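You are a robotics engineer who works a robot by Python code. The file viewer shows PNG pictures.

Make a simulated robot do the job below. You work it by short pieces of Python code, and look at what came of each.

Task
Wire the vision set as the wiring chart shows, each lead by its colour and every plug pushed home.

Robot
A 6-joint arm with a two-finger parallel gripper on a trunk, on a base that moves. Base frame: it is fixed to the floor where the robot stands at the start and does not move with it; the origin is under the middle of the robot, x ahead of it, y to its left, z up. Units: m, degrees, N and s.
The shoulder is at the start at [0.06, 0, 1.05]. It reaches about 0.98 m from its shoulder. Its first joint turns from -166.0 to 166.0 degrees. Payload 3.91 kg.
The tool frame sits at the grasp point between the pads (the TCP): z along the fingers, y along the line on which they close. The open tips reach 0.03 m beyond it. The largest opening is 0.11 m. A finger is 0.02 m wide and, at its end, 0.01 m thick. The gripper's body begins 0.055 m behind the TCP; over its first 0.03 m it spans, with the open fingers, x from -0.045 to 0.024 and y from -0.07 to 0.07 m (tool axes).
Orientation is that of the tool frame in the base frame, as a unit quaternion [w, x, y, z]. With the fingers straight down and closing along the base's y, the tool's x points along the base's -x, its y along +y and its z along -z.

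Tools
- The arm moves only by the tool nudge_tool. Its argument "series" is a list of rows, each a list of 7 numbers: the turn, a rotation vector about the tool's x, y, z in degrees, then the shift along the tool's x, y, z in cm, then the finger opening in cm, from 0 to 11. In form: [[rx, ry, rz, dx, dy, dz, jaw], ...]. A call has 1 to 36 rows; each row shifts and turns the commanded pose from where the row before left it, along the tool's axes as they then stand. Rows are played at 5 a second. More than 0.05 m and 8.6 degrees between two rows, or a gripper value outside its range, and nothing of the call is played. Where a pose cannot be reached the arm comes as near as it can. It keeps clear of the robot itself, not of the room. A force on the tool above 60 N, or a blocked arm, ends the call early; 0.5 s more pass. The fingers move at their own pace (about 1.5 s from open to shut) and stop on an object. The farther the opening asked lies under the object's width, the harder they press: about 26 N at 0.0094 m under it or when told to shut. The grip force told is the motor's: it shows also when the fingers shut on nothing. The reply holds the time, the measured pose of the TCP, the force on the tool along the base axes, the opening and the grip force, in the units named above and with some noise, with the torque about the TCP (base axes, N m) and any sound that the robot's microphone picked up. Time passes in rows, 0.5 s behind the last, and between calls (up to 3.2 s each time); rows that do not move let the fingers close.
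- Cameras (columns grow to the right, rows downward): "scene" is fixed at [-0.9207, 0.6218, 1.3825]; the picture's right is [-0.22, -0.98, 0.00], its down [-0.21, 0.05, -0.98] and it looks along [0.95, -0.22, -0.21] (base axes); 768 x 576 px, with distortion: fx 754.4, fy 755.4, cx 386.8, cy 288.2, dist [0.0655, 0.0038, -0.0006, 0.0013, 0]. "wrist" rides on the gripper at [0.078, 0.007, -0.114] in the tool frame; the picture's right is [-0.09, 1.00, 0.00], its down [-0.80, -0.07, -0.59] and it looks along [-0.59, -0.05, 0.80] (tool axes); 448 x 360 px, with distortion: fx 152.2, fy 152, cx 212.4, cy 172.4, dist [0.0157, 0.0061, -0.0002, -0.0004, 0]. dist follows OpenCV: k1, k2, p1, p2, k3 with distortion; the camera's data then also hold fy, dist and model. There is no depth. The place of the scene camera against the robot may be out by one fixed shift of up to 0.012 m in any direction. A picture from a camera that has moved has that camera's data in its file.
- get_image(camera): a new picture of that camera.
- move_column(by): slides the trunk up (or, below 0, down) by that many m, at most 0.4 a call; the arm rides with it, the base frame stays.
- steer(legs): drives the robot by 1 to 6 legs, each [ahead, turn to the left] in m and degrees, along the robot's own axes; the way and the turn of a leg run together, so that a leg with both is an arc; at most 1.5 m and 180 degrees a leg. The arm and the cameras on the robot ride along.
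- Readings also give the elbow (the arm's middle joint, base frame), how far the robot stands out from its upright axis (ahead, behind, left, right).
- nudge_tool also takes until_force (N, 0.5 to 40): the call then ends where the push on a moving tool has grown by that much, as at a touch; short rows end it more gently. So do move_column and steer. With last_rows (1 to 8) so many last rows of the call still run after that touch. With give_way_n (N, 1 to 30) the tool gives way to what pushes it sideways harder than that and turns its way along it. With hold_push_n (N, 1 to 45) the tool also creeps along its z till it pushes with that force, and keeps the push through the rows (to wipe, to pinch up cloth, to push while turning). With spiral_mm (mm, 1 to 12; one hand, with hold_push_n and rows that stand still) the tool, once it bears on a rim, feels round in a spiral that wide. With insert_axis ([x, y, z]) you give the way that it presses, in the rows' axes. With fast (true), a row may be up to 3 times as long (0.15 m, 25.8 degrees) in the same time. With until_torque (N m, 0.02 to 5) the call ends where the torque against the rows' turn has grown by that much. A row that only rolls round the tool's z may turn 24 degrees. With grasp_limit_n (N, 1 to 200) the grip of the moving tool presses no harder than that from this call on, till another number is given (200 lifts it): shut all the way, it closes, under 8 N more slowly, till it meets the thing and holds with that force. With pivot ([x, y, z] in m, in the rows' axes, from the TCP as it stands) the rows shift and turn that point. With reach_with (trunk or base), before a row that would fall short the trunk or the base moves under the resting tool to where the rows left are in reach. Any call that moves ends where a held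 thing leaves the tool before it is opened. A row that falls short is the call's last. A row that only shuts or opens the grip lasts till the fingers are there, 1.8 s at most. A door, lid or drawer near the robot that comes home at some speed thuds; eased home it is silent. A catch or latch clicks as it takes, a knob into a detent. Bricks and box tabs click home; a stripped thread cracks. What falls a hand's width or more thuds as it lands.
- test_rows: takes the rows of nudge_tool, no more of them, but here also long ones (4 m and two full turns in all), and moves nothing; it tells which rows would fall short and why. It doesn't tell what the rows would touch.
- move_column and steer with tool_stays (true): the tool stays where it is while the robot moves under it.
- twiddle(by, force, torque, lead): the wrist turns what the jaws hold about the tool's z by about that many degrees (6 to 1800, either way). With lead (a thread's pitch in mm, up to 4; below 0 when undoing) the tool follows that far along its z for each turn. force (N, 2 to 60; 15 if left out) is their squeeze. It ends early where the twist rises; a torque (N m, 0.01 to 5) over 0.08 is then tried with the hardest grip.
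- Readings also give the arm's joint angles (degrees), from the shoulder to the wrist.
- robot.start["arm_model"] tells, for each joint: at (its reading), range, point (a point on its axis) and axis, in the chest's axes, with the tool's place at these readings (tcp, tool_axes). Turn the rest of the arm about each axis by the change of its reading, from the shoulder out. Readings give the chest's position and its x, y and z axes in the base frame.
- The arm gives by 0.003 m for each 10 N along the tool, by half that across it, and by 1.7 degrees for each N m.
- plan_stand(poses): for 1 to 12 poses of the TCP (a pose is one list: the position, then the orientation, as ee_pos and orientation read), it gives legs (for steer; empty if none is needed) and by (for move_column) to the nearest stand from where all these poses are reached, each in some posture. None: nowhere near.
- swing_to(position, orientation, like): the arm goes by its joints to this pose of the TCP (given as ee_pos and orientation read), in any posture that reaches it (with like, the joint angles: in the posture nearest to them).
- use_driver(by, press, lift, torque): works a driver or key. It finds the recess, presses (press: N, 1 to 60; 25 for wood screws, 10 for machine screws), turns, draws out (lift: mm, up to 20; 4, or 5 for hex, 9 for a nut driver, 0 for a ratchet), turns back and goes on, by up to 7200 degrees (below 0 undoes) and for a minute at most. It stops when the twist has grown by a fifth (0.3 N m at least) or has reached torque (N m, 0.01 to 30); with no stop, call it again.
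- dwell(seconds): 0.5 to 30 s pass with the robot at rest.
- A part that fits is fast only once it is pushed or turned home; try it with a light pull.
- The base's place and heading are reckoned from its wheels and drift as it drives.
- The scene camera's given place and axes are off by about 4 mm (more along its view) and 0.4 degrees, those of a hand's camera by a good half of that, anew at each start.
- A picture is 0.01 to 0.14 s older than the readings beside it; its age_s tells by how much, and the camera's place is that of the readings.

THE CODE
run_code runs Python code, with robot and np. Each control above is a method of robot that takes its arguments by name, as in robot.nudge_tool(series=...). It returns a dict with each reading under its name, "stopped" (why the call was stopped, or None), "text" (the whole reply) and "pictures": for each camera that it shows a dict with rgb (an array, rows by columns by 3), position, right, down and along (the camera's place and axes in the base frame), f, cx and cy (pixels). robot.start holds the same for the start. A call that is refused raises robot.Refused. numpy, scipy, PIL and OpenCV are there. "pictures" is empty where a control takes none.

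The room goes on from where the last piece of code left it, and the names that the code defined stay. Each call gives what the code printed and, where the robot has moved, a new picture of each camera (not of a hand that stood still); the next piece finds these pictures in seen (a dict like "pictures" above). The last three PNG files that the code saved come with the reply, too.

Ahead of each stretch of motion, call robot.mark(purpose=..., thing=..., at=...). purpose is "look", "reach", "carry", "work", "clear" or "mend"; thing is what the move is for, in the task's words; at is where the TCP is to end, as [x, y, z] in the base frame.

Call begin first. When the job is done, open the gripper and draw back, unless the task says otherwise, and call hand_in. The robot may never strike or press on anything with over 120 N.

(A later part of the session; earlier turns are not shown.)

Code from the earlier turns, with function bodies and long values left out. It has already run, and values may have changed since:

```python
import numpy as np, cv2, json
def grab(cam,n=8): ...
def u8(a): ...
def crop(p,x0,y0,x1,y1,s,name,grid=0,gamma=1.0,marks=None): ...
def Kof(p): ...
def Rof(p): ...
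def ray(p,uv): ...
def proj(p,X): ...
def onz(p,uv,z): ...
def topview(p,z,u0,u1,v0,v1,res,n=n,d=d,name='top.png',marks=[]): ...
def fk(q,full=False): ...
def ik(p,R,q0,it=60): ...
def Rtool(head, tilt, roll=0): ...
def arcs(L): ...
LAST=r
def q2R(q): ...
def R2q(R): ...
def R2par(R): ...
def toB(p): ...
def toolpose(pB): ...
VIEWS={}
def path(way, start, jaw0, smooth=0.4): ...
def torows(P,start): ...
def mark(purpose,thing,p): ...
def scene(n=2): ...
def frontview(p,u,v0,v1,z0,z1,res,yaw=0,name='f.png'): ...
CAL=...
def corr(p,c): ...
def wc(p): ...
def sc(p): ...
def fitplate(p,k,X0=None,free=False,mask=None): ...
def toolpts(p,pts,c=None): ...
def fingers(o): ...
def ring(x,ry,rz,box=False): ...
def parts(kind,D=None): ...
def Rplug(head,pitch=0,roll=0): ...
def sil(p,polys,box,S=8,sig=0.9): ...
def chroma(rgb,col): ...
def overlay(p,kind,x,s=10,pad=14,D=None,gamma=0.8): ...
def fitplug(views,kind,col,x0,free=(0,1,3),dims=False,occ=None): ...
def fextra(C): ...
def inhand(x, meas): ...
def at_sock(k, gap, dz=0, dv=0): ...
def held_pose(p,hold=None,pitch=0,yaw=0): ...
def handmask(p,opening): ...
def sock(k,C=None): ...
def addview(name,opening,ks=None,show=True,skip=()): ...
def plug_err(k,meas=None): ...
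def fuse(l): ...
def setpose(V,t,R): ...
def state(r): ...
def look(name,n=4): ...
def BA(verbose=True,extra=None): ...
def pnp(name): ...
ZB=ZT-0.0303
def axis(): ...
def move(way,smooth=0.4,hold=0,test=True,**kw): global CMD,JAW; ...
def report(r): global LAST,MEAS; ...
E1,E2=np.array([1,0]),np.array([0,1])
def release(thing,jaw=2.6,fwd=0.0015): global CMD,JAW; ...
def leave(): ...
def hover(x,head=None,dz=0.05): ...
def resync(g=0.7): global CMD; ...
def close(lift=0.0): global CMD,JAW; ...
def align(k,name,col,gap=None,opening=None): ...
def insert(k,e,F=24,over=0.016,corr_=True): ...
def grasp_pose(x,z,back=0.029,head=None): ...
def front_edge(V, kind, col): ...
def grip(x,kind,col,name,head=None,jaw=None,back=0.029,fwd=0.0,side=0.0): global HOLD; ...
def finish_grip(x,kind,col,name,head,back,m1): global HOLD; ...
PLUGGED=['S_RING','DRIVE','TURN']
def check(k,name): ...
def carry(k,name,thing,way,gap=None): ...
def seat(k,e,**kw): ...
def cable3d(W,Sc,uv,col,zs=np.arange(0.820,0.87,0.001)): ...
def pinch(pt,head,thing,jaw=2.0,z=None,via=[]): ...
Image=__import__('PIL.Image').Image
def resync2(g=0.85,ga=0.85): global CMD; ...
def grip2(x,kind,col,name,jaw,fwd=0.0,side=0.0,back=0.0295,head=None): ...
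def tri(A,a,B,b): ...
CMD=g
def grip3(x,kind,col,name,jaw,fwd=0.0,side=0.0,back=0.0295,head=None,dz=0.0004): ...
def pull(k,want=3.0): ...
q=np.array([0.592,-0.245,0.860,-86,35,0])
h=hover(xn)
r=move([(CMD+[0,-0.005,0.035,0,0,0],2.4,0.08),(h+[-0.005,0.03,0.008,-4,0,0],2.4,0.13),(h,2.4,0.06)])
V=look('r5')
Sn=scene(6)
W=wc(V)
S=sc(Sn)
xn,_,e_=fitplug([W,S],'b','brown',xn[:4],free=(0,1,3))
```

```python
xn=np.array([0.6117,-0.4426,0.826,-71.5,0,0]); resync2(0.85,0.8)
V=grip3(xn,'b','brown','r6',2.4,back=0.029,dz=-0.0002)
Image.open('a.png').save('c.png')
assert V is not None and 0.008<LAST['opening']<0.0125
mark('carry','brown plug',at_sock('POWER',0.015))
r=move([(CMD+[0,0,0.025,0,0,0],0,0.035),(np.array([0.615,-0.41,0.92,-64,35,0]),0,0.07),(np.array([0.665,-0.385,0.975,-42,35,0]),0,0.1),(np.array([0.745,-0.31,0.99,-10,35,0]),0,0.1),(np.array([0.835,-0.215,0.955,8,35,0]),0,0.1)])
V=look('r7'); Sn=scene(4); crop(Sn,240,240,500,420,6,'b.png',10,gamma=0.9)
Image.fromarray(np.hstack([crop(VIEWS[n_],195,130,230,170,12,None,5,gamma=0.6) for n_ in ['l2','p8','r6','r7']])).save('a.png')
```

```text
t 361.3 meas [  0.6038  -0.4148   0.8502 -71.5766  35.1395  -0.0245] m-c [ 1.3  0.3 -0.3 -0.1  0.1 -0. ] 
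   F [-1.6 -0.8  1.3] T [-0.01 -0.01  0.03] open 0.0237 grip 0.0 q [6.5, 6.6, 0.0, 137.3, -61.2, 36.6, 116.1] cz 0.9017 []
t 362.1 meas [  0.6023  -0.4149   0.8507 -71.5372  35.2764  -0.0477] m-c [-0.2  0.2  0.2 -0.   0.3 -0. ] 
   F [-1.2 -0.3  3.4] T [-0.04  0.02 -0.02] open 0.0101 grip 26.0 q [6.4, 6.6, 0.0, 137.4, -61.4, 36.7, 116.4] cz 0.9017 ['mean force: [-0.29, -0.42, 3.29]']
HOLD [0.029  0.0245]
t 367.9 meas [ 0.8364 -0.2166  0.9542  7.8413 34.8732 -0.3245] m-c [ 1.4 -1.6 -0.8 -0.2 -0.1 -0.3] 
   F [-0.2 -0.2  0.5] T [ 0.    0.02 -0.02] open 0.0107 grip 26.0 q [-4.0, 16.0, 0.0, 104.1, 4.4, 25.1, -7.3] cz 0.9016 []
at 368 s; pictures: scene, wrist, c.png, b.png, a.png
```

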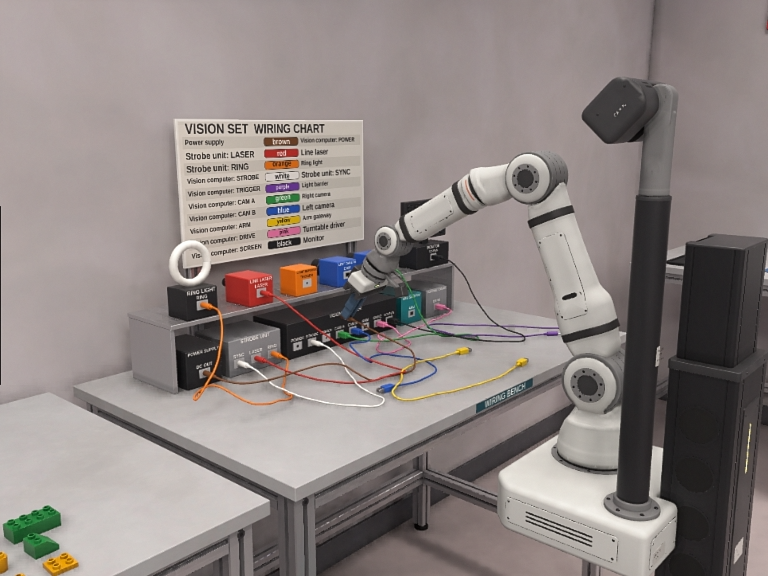

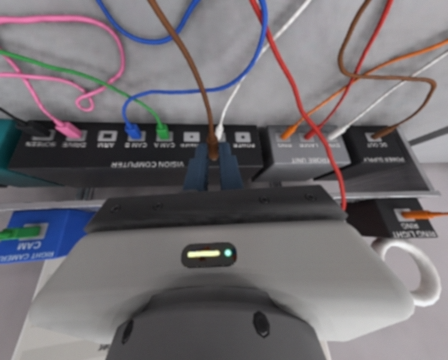

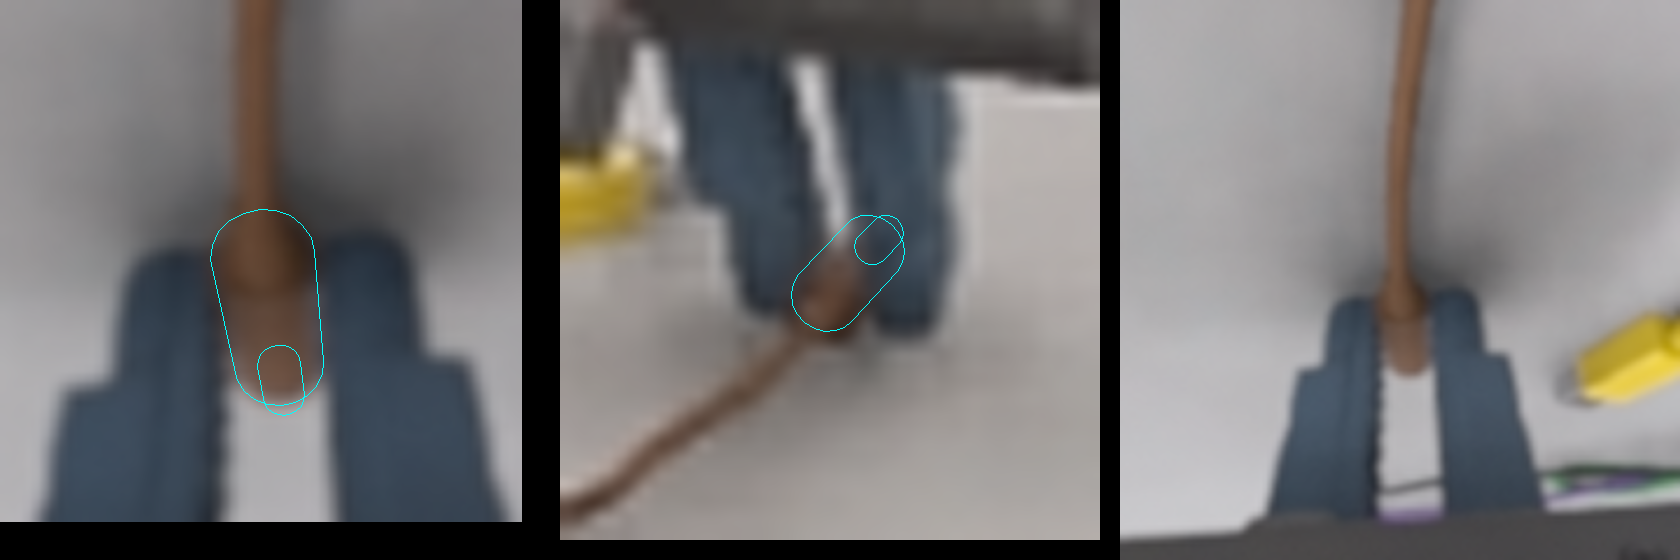

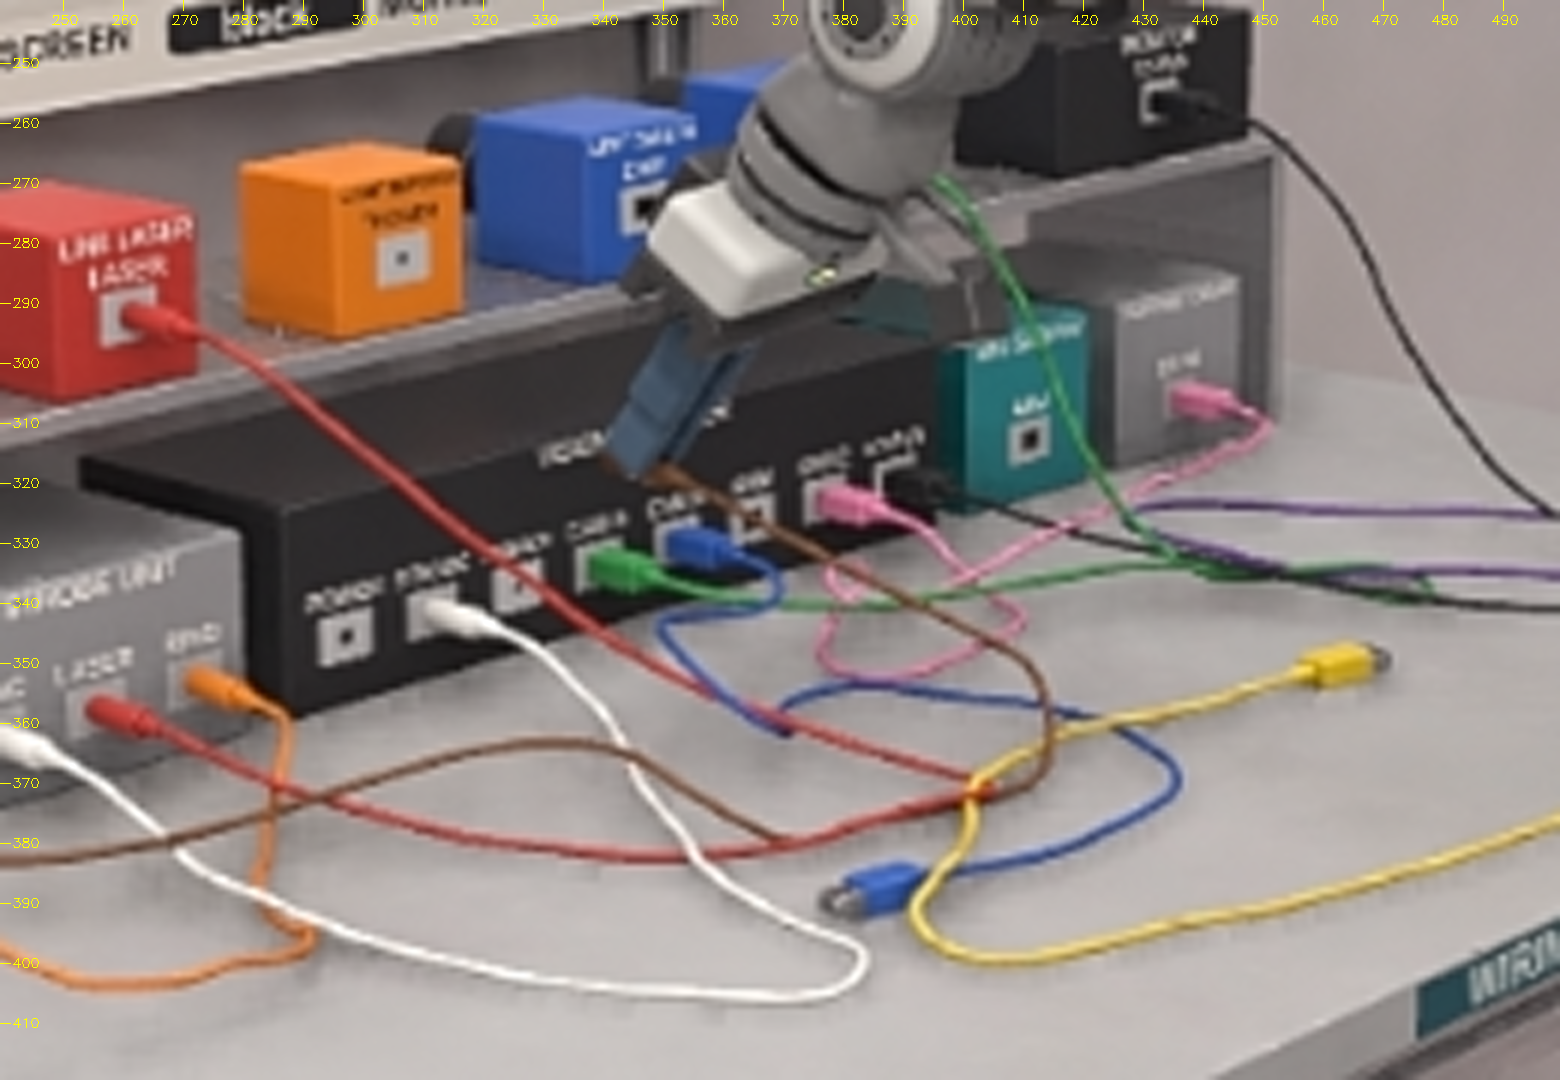

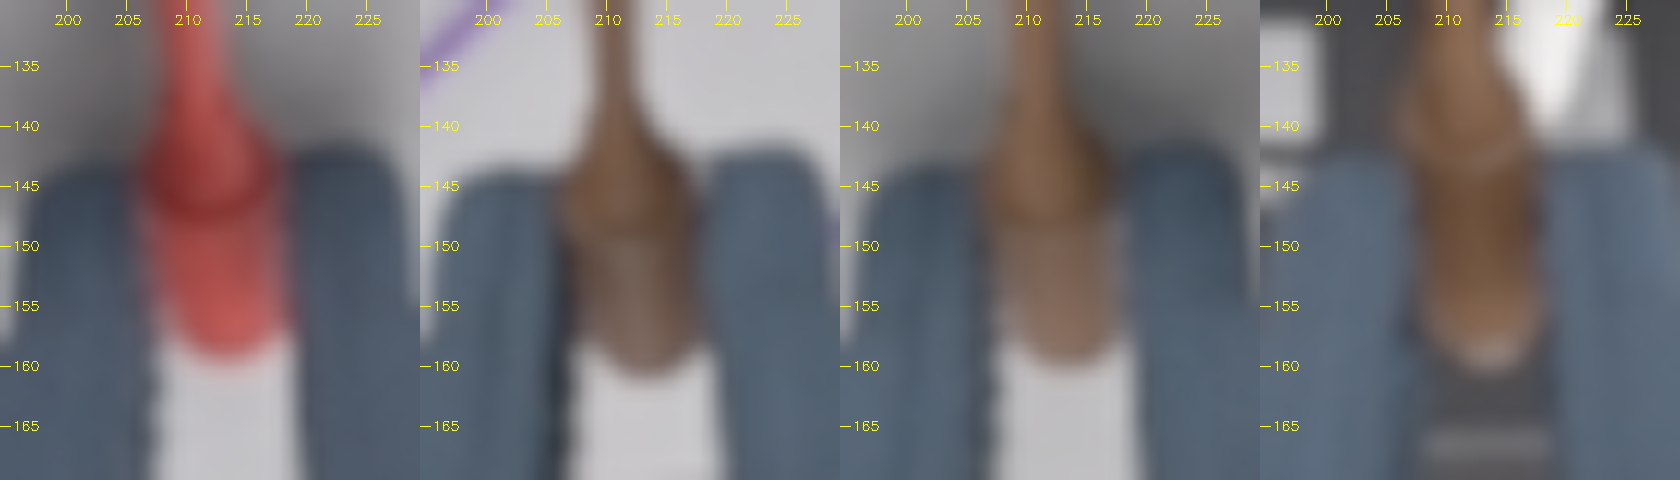

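```python
Sn=scene(12); W=wc(V); S=sc(Sn)
ims=[]
for hold,p in [((0.029,0.0245),0),((0.029,0.0272),4.5),((0.0255,0.0257),4.5),((0.022,0.024),5)]:
    x=held_pose(V,np.array(hold),pitch=p); ims.append(np.vstack([overlay(W,'b',x,pad=6,gamma=0.6)[:540,:420],overlay(S,'b',x,pad=6,gamma=0.55)[:540,:420]]))
    R_=Rplug(*x[3:]); print(hold,p,proj(W,np.array([x[:3]+R_@q for q in np.array([[-0.028,0,0.0056],[0,0,0.0056],[0.010,0,0.00275]])])).round(1).ravel())
Image.fromarray(np.hstack(ims)).save('a.png')
crop(Sn,330,305,365,328,36,'b.png',5,gamma=0.55)
```

```text
(0.029, 0.0245) 0 [211.9 149.1 213.8 160.5 214.1 161.6]
(0.029, 0.0272) 4.5 [211.7 144.3 213.6 158.2 214.  160. ]
(0.0255, 0.0257) 4.5 [211.5 143.9 213.5 158.1 213.9 160. ]
(0.022, 0.024) 5 [211.2 143.4 213.3 158.2 213.8 160.3]
at 368 s; pictures: a.png, b.png
```

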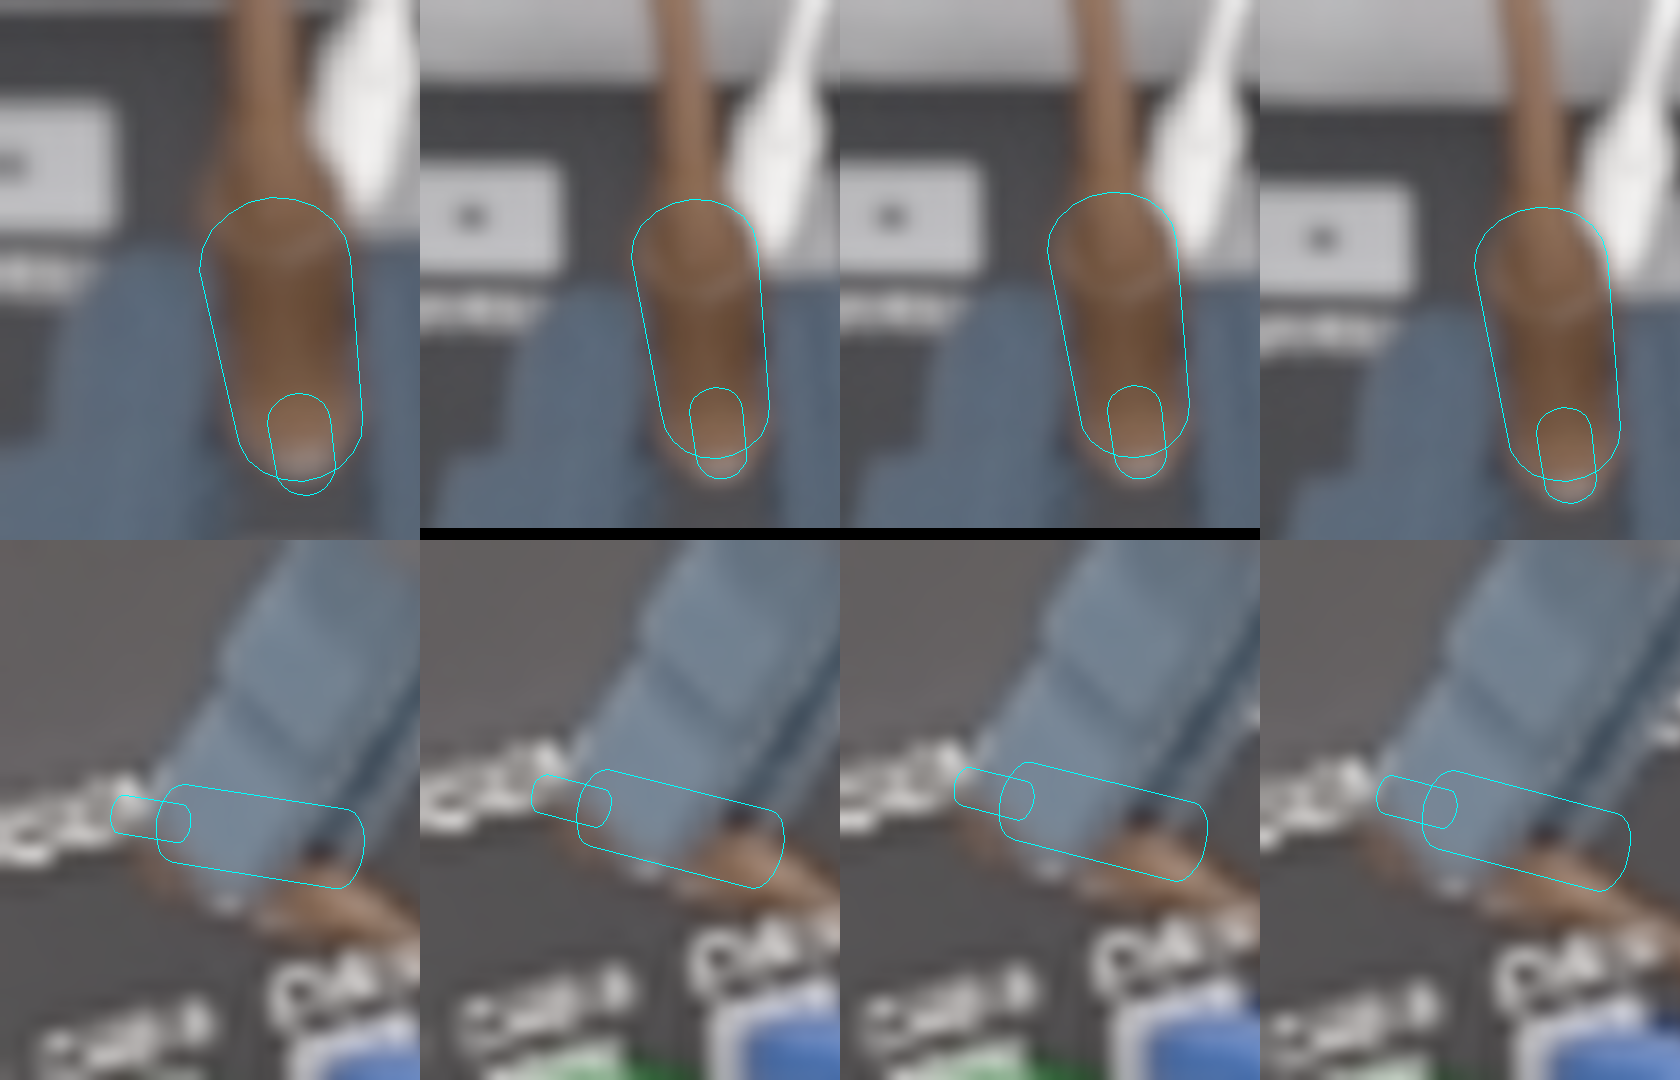

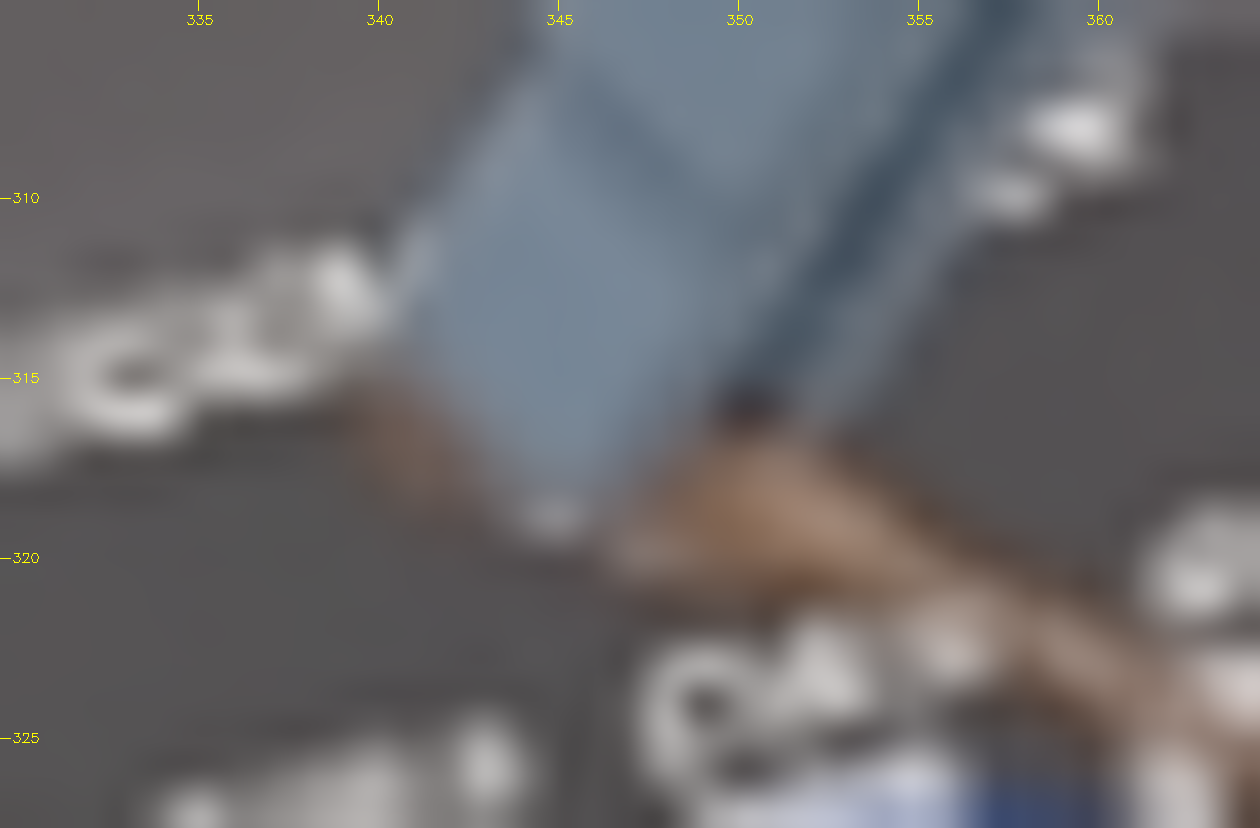

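```python
HOLD=np.array([0.030,0.0277])
def at_sock_t(k,gap,dz=0,dv=0,tilt=35):
    s=sock(k); a=np.radians(CAL['yaw']); e=np.array([np.cos(a),np.sin(a),0]); Rp=Rtool(CAL['yaw'],tilt)@Rtool(0,35).T
    p=s-e*gap+[0,dv,dz]-Rp@np.array([HOLD[0],0,-HOLD[1]]); return np.r_[p,CAL['yaw'],tilt,0]
t=at_sock_t('POWER',0.015,-0.0004,tilt=33); print(t); mark('carry','brown plug',t)
r=move([(np.array([0.865,-0.175,0.912,4,34,0]),0,0.05),(at_sock_t('POWER',0.028,0.008,tilt=33),0,0.05),(t,0,0.025)])
err=check('POWER','r8')
Image.fromarray(np.hstack([crop(VIEWS[n_],195,130,230,170,12,None,5,gamma=0.6) for n_ in ['l3','p10','r7','r8']])).save('c.png')
Sn=scene(6); crop(Sn,240,260,440,400,7,'b.png',10,gamma=0.8)
```

```text
[ 0.911  -0.1466  0.8774 -0.9758 33.      0.    ]
t 371.6 meas [ 0.9122 -0.1478  0.8765 -0.9682 33.1892 -0.3005] m-c [ 1.2 -1.2 -0.8  0.   0.2 -0.3] 
   F [-0.3  0.5 -0.6] T [-0.   -0.04 -0.01] open 0.0107 grip 25.9 q [-12.0, 32.4, 0.0, 90.8, -17.4, 25.3, 26.6] cz 0.9016 []
TRIGGER(0.9,0.6|3) ARM(0.8,0.6|15 X)
   POWER: gap 13.7 side -1.3 up -1.2 mm, yaw 0.0 pitch -1.8
   pnp 1 [-0.46 -0.53 -0.29  0.01  0.01 -0.02]
   POWER: gap 14.1 side -1.9 up -1.4 mm, yaw -0.0 pitch -1.8
at 372 s; pictures: scene, wrist, a.png, c.png, b.png
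```

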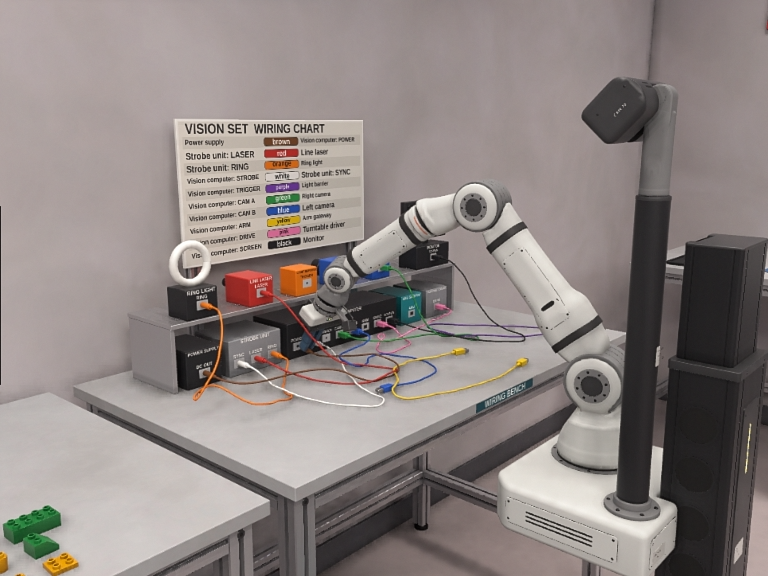

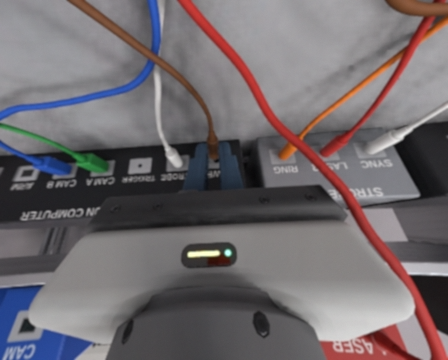

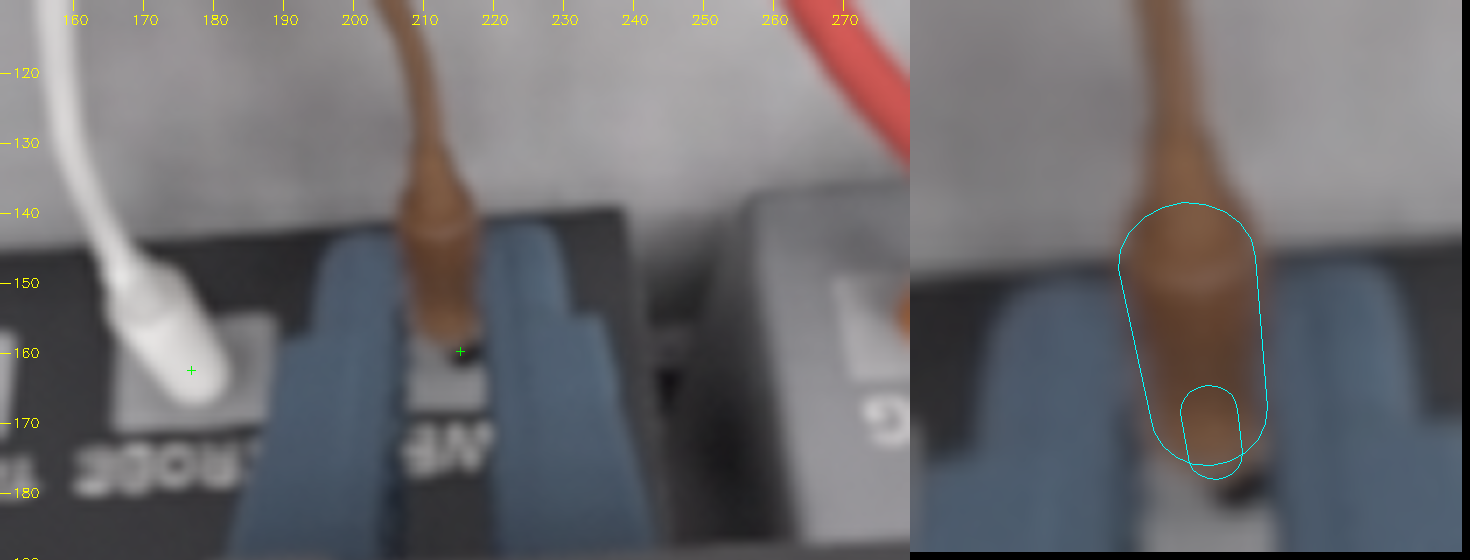

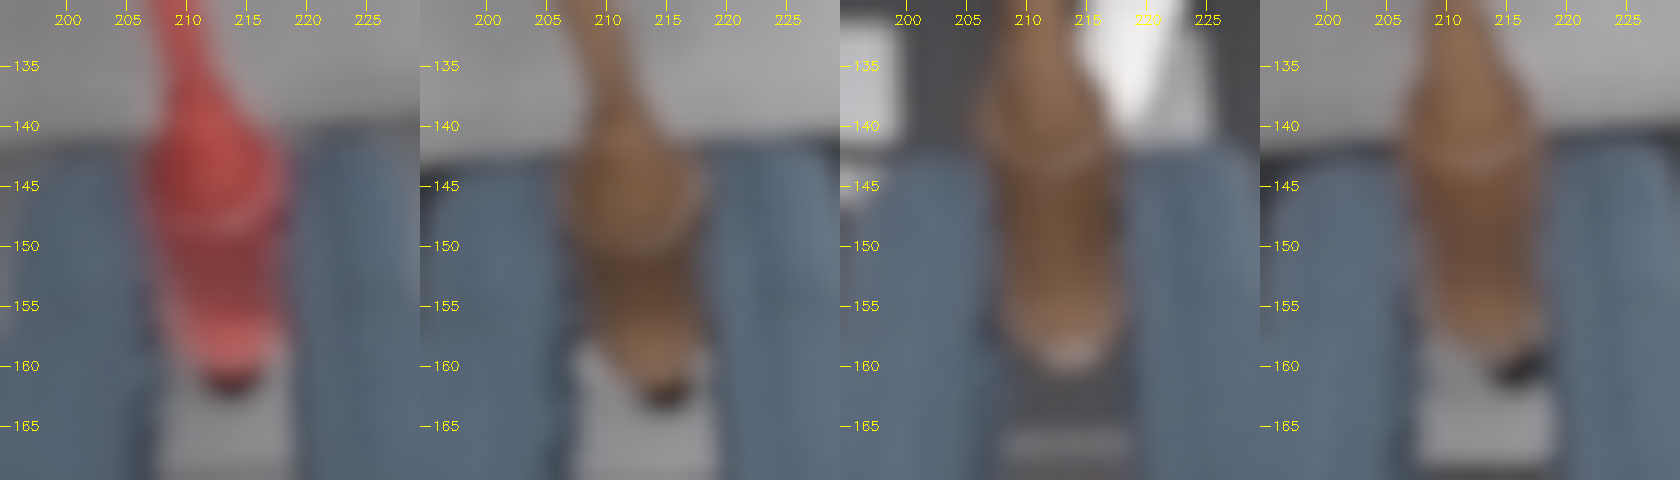

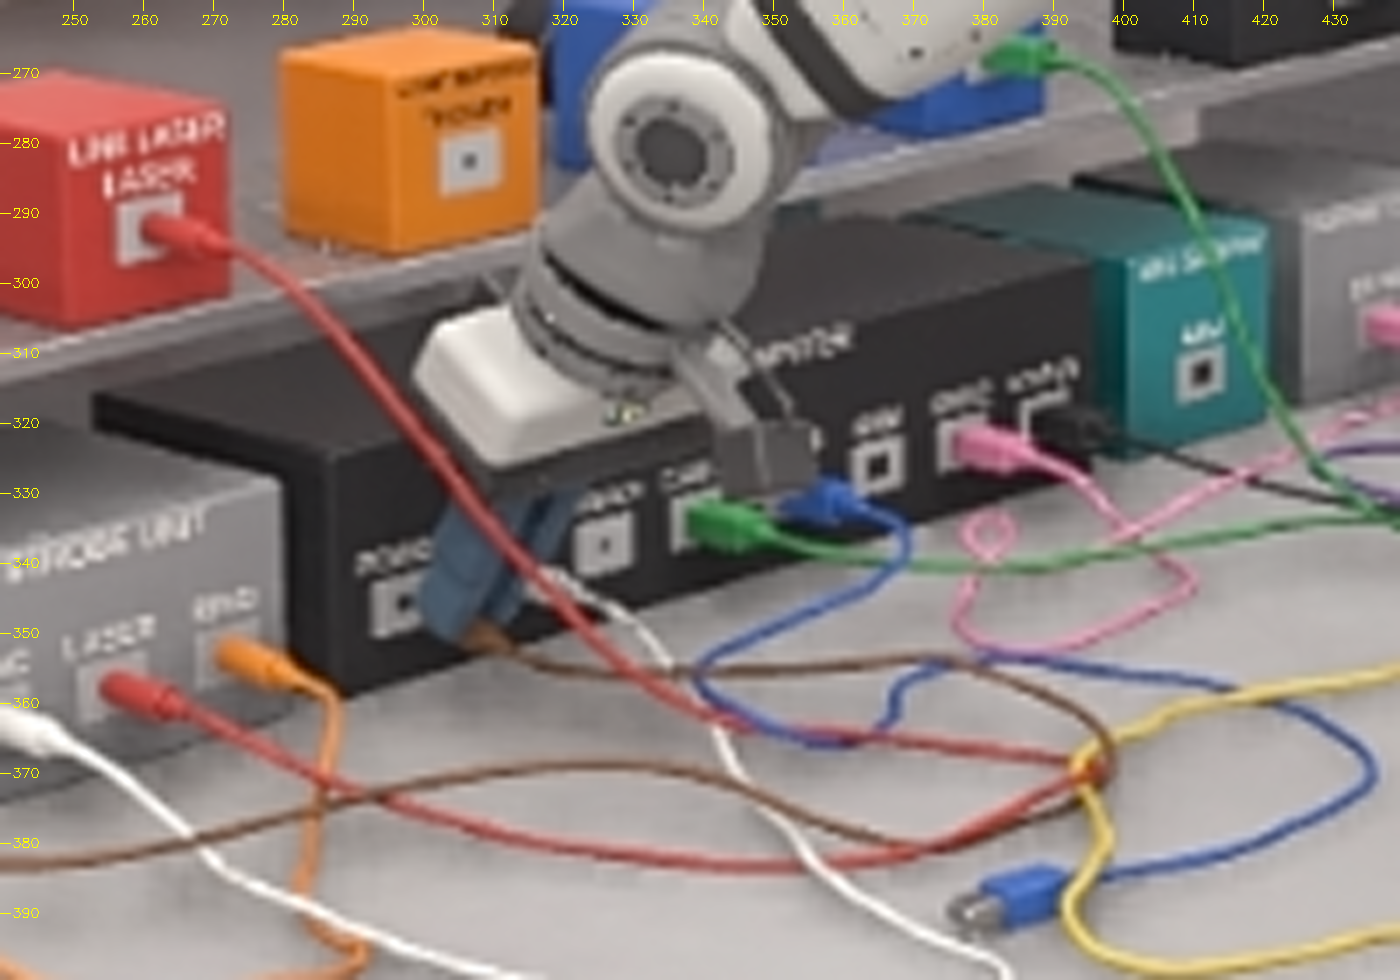

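```python
mark('work','brown plug',at_sock_t('POWER',0.0,tilt=33))
e=insert('POWER',np.array([-14.0,-1.9,-0.7]),F=6,over=0.006)
V=look('r9'); Image.fromarray(np.hstack([crop(VIEWS[n_],195,130,230,170,12,None,5,gamma=0.6) for n_ in ['r8','r9']])).save('c.png')
```

```text
t 373.8 meas [ 0.9195 -0.1456  0.8773 -1.1398 32.8847 -0.4267] m-c [-0.  -0.8 -0.8 -0.2 -0.1 -0.4] 
   F [ 1.8 -0.3  1.2] T [-0.   -0.06  0.02] open 0.0107 grip 25.8 q [-12.1, 33.4, 0.0, 88.8, -16.9, 26.7, 26.2] cz 0.9017 ['stopped in row 8: the force on the tool changed by as much as was asked; the commanded pose now lies on the ro']
   heard: None
   POWER: gap 6.5 side 0.8 up -0.5 mm, yaw -0.2 pitch -2.1
at 374 s; pictures: scene, wrist, c.png
```

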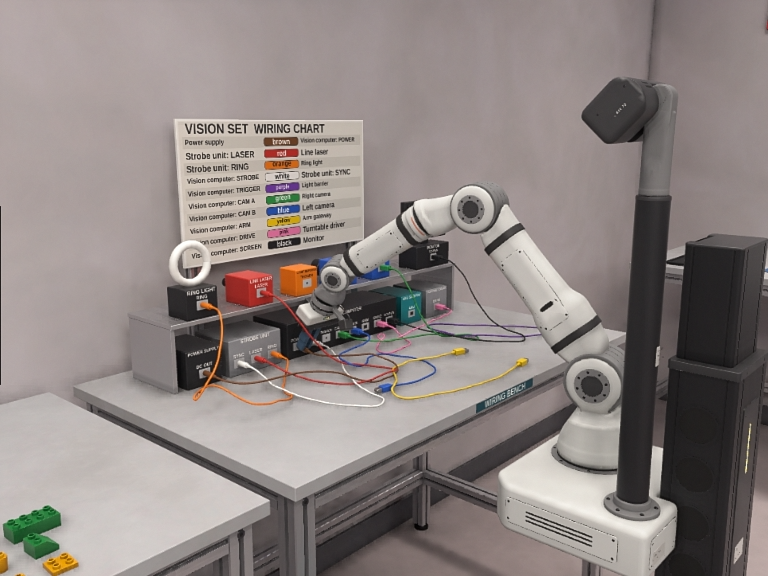

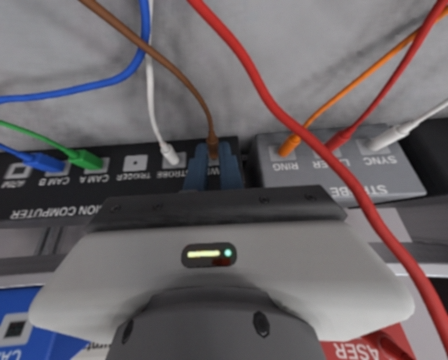

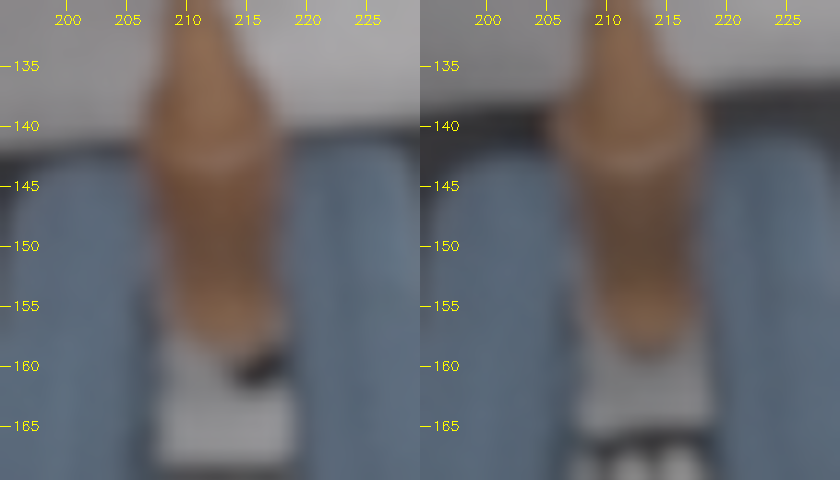

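```python
r=move([(CMD+axis()*0.020,0,0.010)],until_force=24,smooth=0.2); print(r.get('heard')); e=plug_err('POWER')
if r.get('heard') and 'snap' in r['heard']:
    pull('POWER'); PLUGGED.append('POWER')
V=look('r10'); Image.fromarray(np.hstack([crop(VIEWS[n_],195,130,230,170,12,None,5,gamma=0.6) for n_ in ['r9','r10']])).save('c.png')
Sn=scene(8); topview(sc(Sn),ZB+0.005,0.42,1.0,-0.88,0.33,0.0007,n=E1,d=E2,name='b.png')
```

```text
t 376.4 meas [ 0.9311 -0.1459  0.8786 -1.2747 31.6575 -0.309 ] m-c [-8.4 -0.7  0.5 -0.3 -1.3 -0.3] 
   F [-20.7  -0.9   2.7] T [-0.01  0.62  0.01] open 0.0108 grip 26.1 q [-11.7, 35.4, 0.0, 84.7, -14.4, 29.8, 23.6] cz 0.9015 ['heard: snap']
snap
   POWER: gap -4.4 side 0.8 up 0.1 mm, yaw -0.3 pitch -3.3
t 377.6 meas [ 0.9305 -0.1467  0.8785 -1.2524 32.8566 -0.3045] m-c [-2.  -1.6  0.4 -0.3 -0.1 -0.3] 
   F [-4.9 -1.5  3.7] T [-0.07  0.11 -0.03] open 0.0107 grip 25.7 q [-11.8, 34.8, 0.0, 86.2, -16.0, 27.8, 25.2] cz 0.9024 ['mean force: [-3.3, -4.13, 3.83]']
   POWER: gap -4.4 side -0.1 up 0.6 mm, yaw -0.3 pitch -2.1
   PULL -5.1 N
at 378 s; pictures: scene, wrist, c.png, b.png
```

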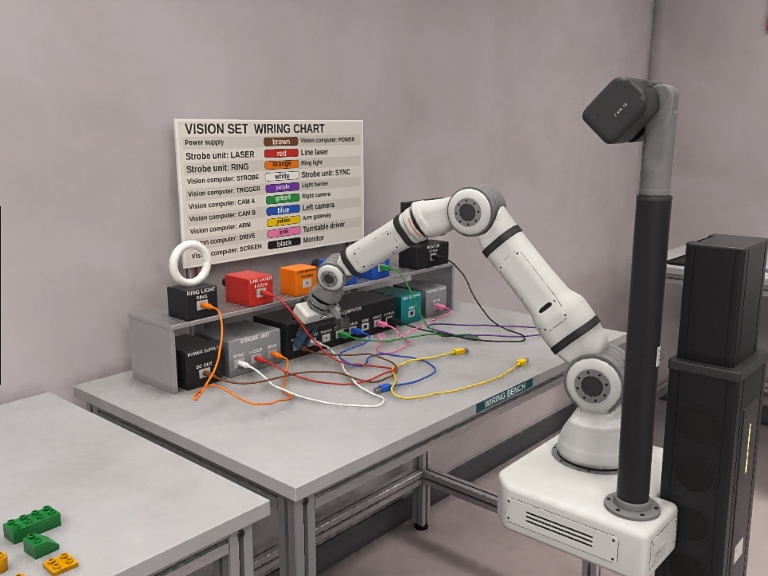

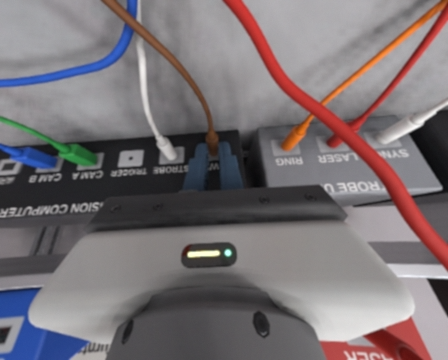

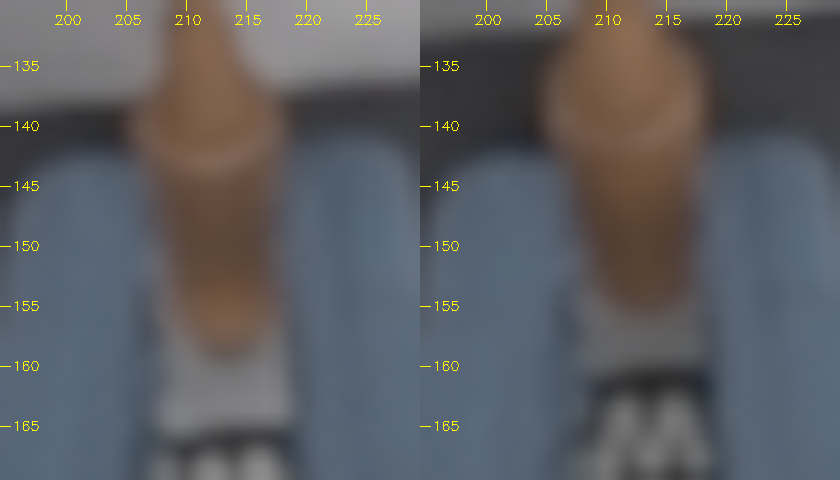

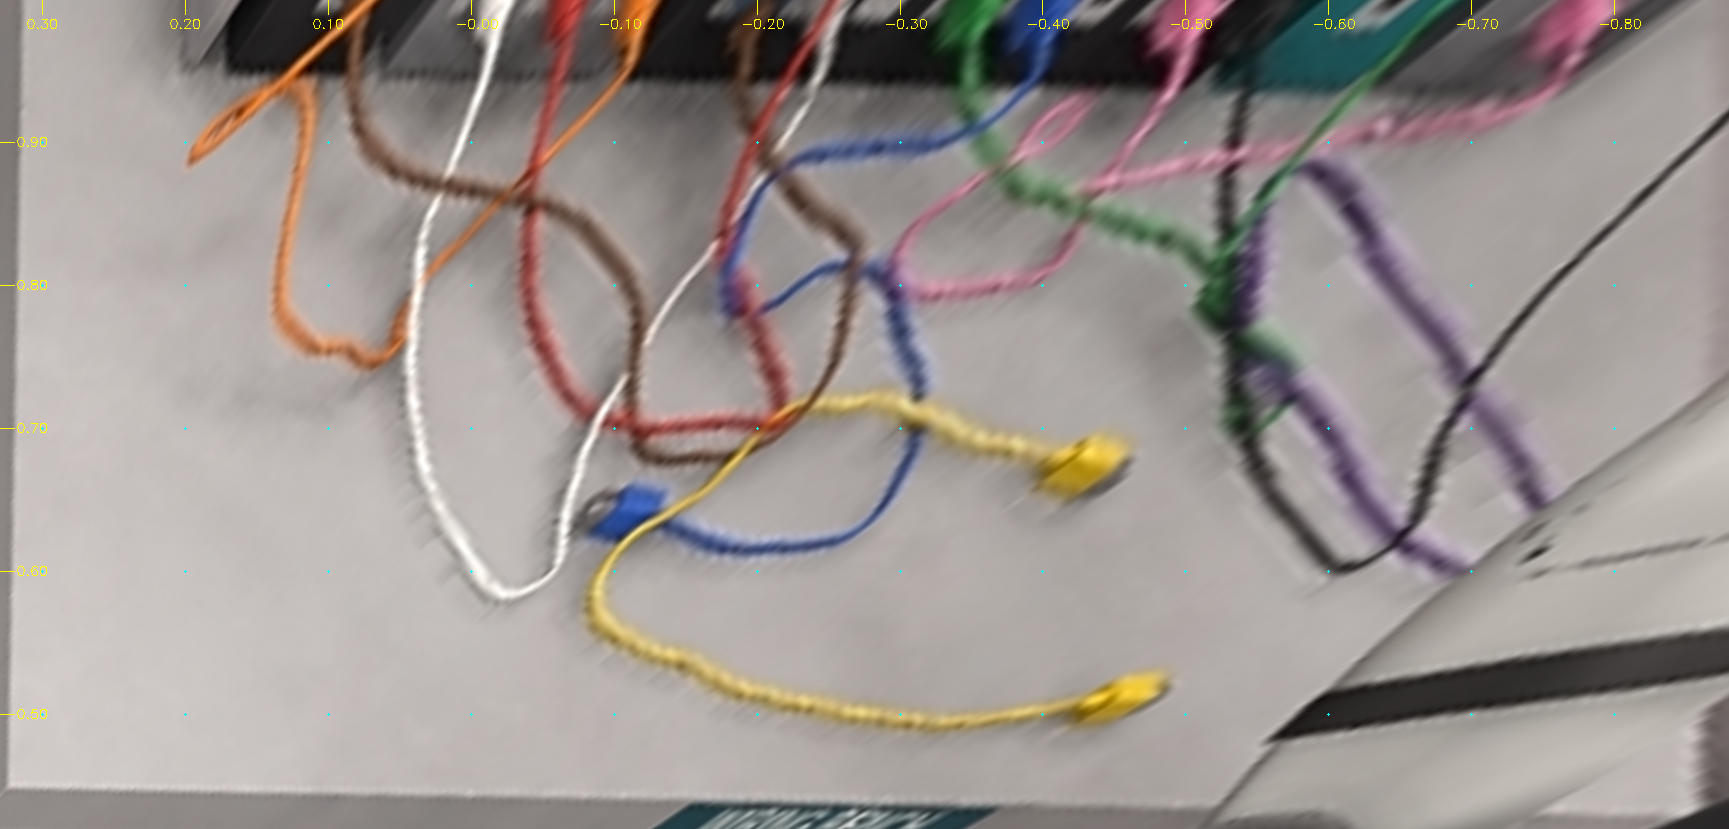

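```python
f=pull('POWER',want=3.5)
V=look('r11'); Image.fromarray(np.hstack([crop(VIEWS[n_],195,125,230,170,12,None,5,gamma=0.6) for n_ in ['r10','r11']])).save('c.png')
xy,_,e_=fitplug([sc(Sn)],'r','yellow',[0.672,-0.44,ZB+0.0056,-105],free=(0,1,3)); print(xy,e_)
```

```text
t 378.7 meas [ 0.9297 -0.1468  0.8782 -1.2537 33.3798 -0.1902] m-c [ 0.7 -1.8  0.2 -0.3  0.4 -0.2] 
   F [ 2.6 -1.7  2.7] T [-0.01 -0.09  0.  ] open 0.0107 grip 25.8 q [-11.8, 34.5, 0.0, 86.9, -16.4, 26.9, 25.7] cz 0.9023 ['mean force: [3.16, 0.63, 2.65]']
   POWER: gap -3.9 side -0.1 up 0.7 mm, yaw -0.3 pitch -1.6
   PULL 2.9 N
[   0.6686   -0.437     0.826  -107.0576    0.        0.    ] 0.07121933653419854
at 379 s; pictures: scene, wrist, c.png
```

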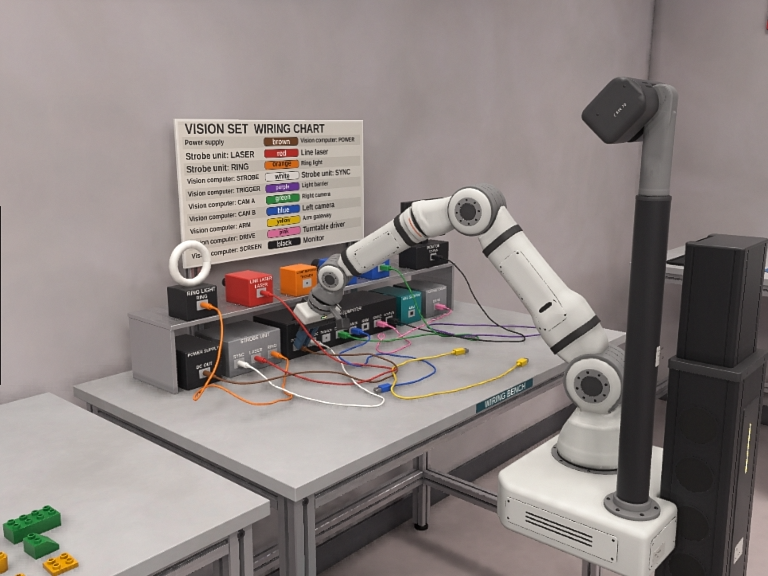

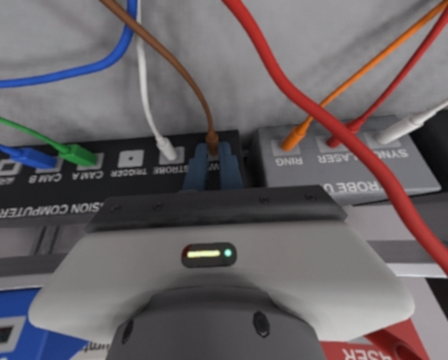

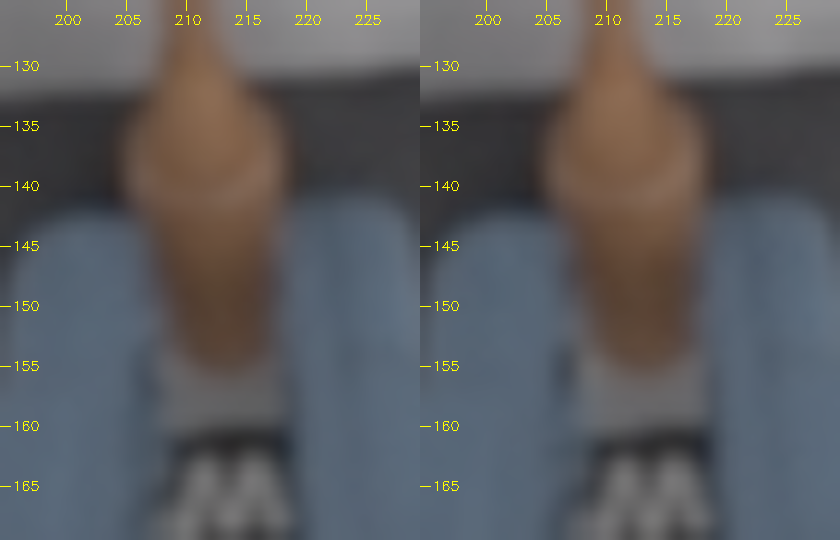

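```python
release('brown plug',jaw=2.4,fwd=0.0); resync2(0.6,0.3)
h=hover(xy); mark('reach','yellow plug',h)
r=move([(CMD+[-0.018,-0.002,0.028,0,1,0],None,0.07),(np.array([0.85,-0.22,0.965,-12,35,0]),2.8,0.11),(np.array([0.73,-0.36,0.965,-70,35,0]),2.8,0.13),(h,2.8,0.08)])
V=look('s1'); Sn=scene(6); W=wc(V); S=sc(Sn)
xy,_,e_=fitplug([W,S],'r','yellow',xy[:4],free=(0,1,3)); print(xy,e_)
Image.fromarray(np.hstack([overlay(W,'r',xy),overlay(S,'r',xy),crop(V,152,60,272,180,4.67,None,gamma=0.7)[:560]])).save('a.png')
crop(Sn,220,240,540,420,5,'b.png',10,gamma=0.9)
```

```text
t 379.4 meas [ 0.9285 -0.1451  0.8778 -1.2094 33.0655 -0.5433] m-c [-0.5 -0.1 -0.3 -0.2  0.1 -0.5] 
   F [-1.4  0.1  0.2] T [ 0.02  0.01 -0.01] open 0.0236 grip 0.0 q [-12.0, 34.5, 0.0, 86.9, -16.8, 27.3, 25.9] cz 0.9023 ['mean force: [1.33, 0.82, 1.4]']
t 384.7 meas [   0.6758   -0.4114    0.901  -107.0159   35.0232    0.1911] m-c [-1.3 -2.1 -0.4  0.   0.   0.2] 
   F [-0.8 -0.1 -0.4] T [-0.01 -0.02 -0.01] open 0.0278 grip 0.2 q [4.0, 18.3, 0.0, 110.1, -37.8, 65.9, 123.5] cz 0.9023 []
[   0.6705   -0.439     0.826  -108.8909    0.        0.    ] 0.08181357490805828
at 385 s; pictures: scene, wrist, a.png, b.png
```

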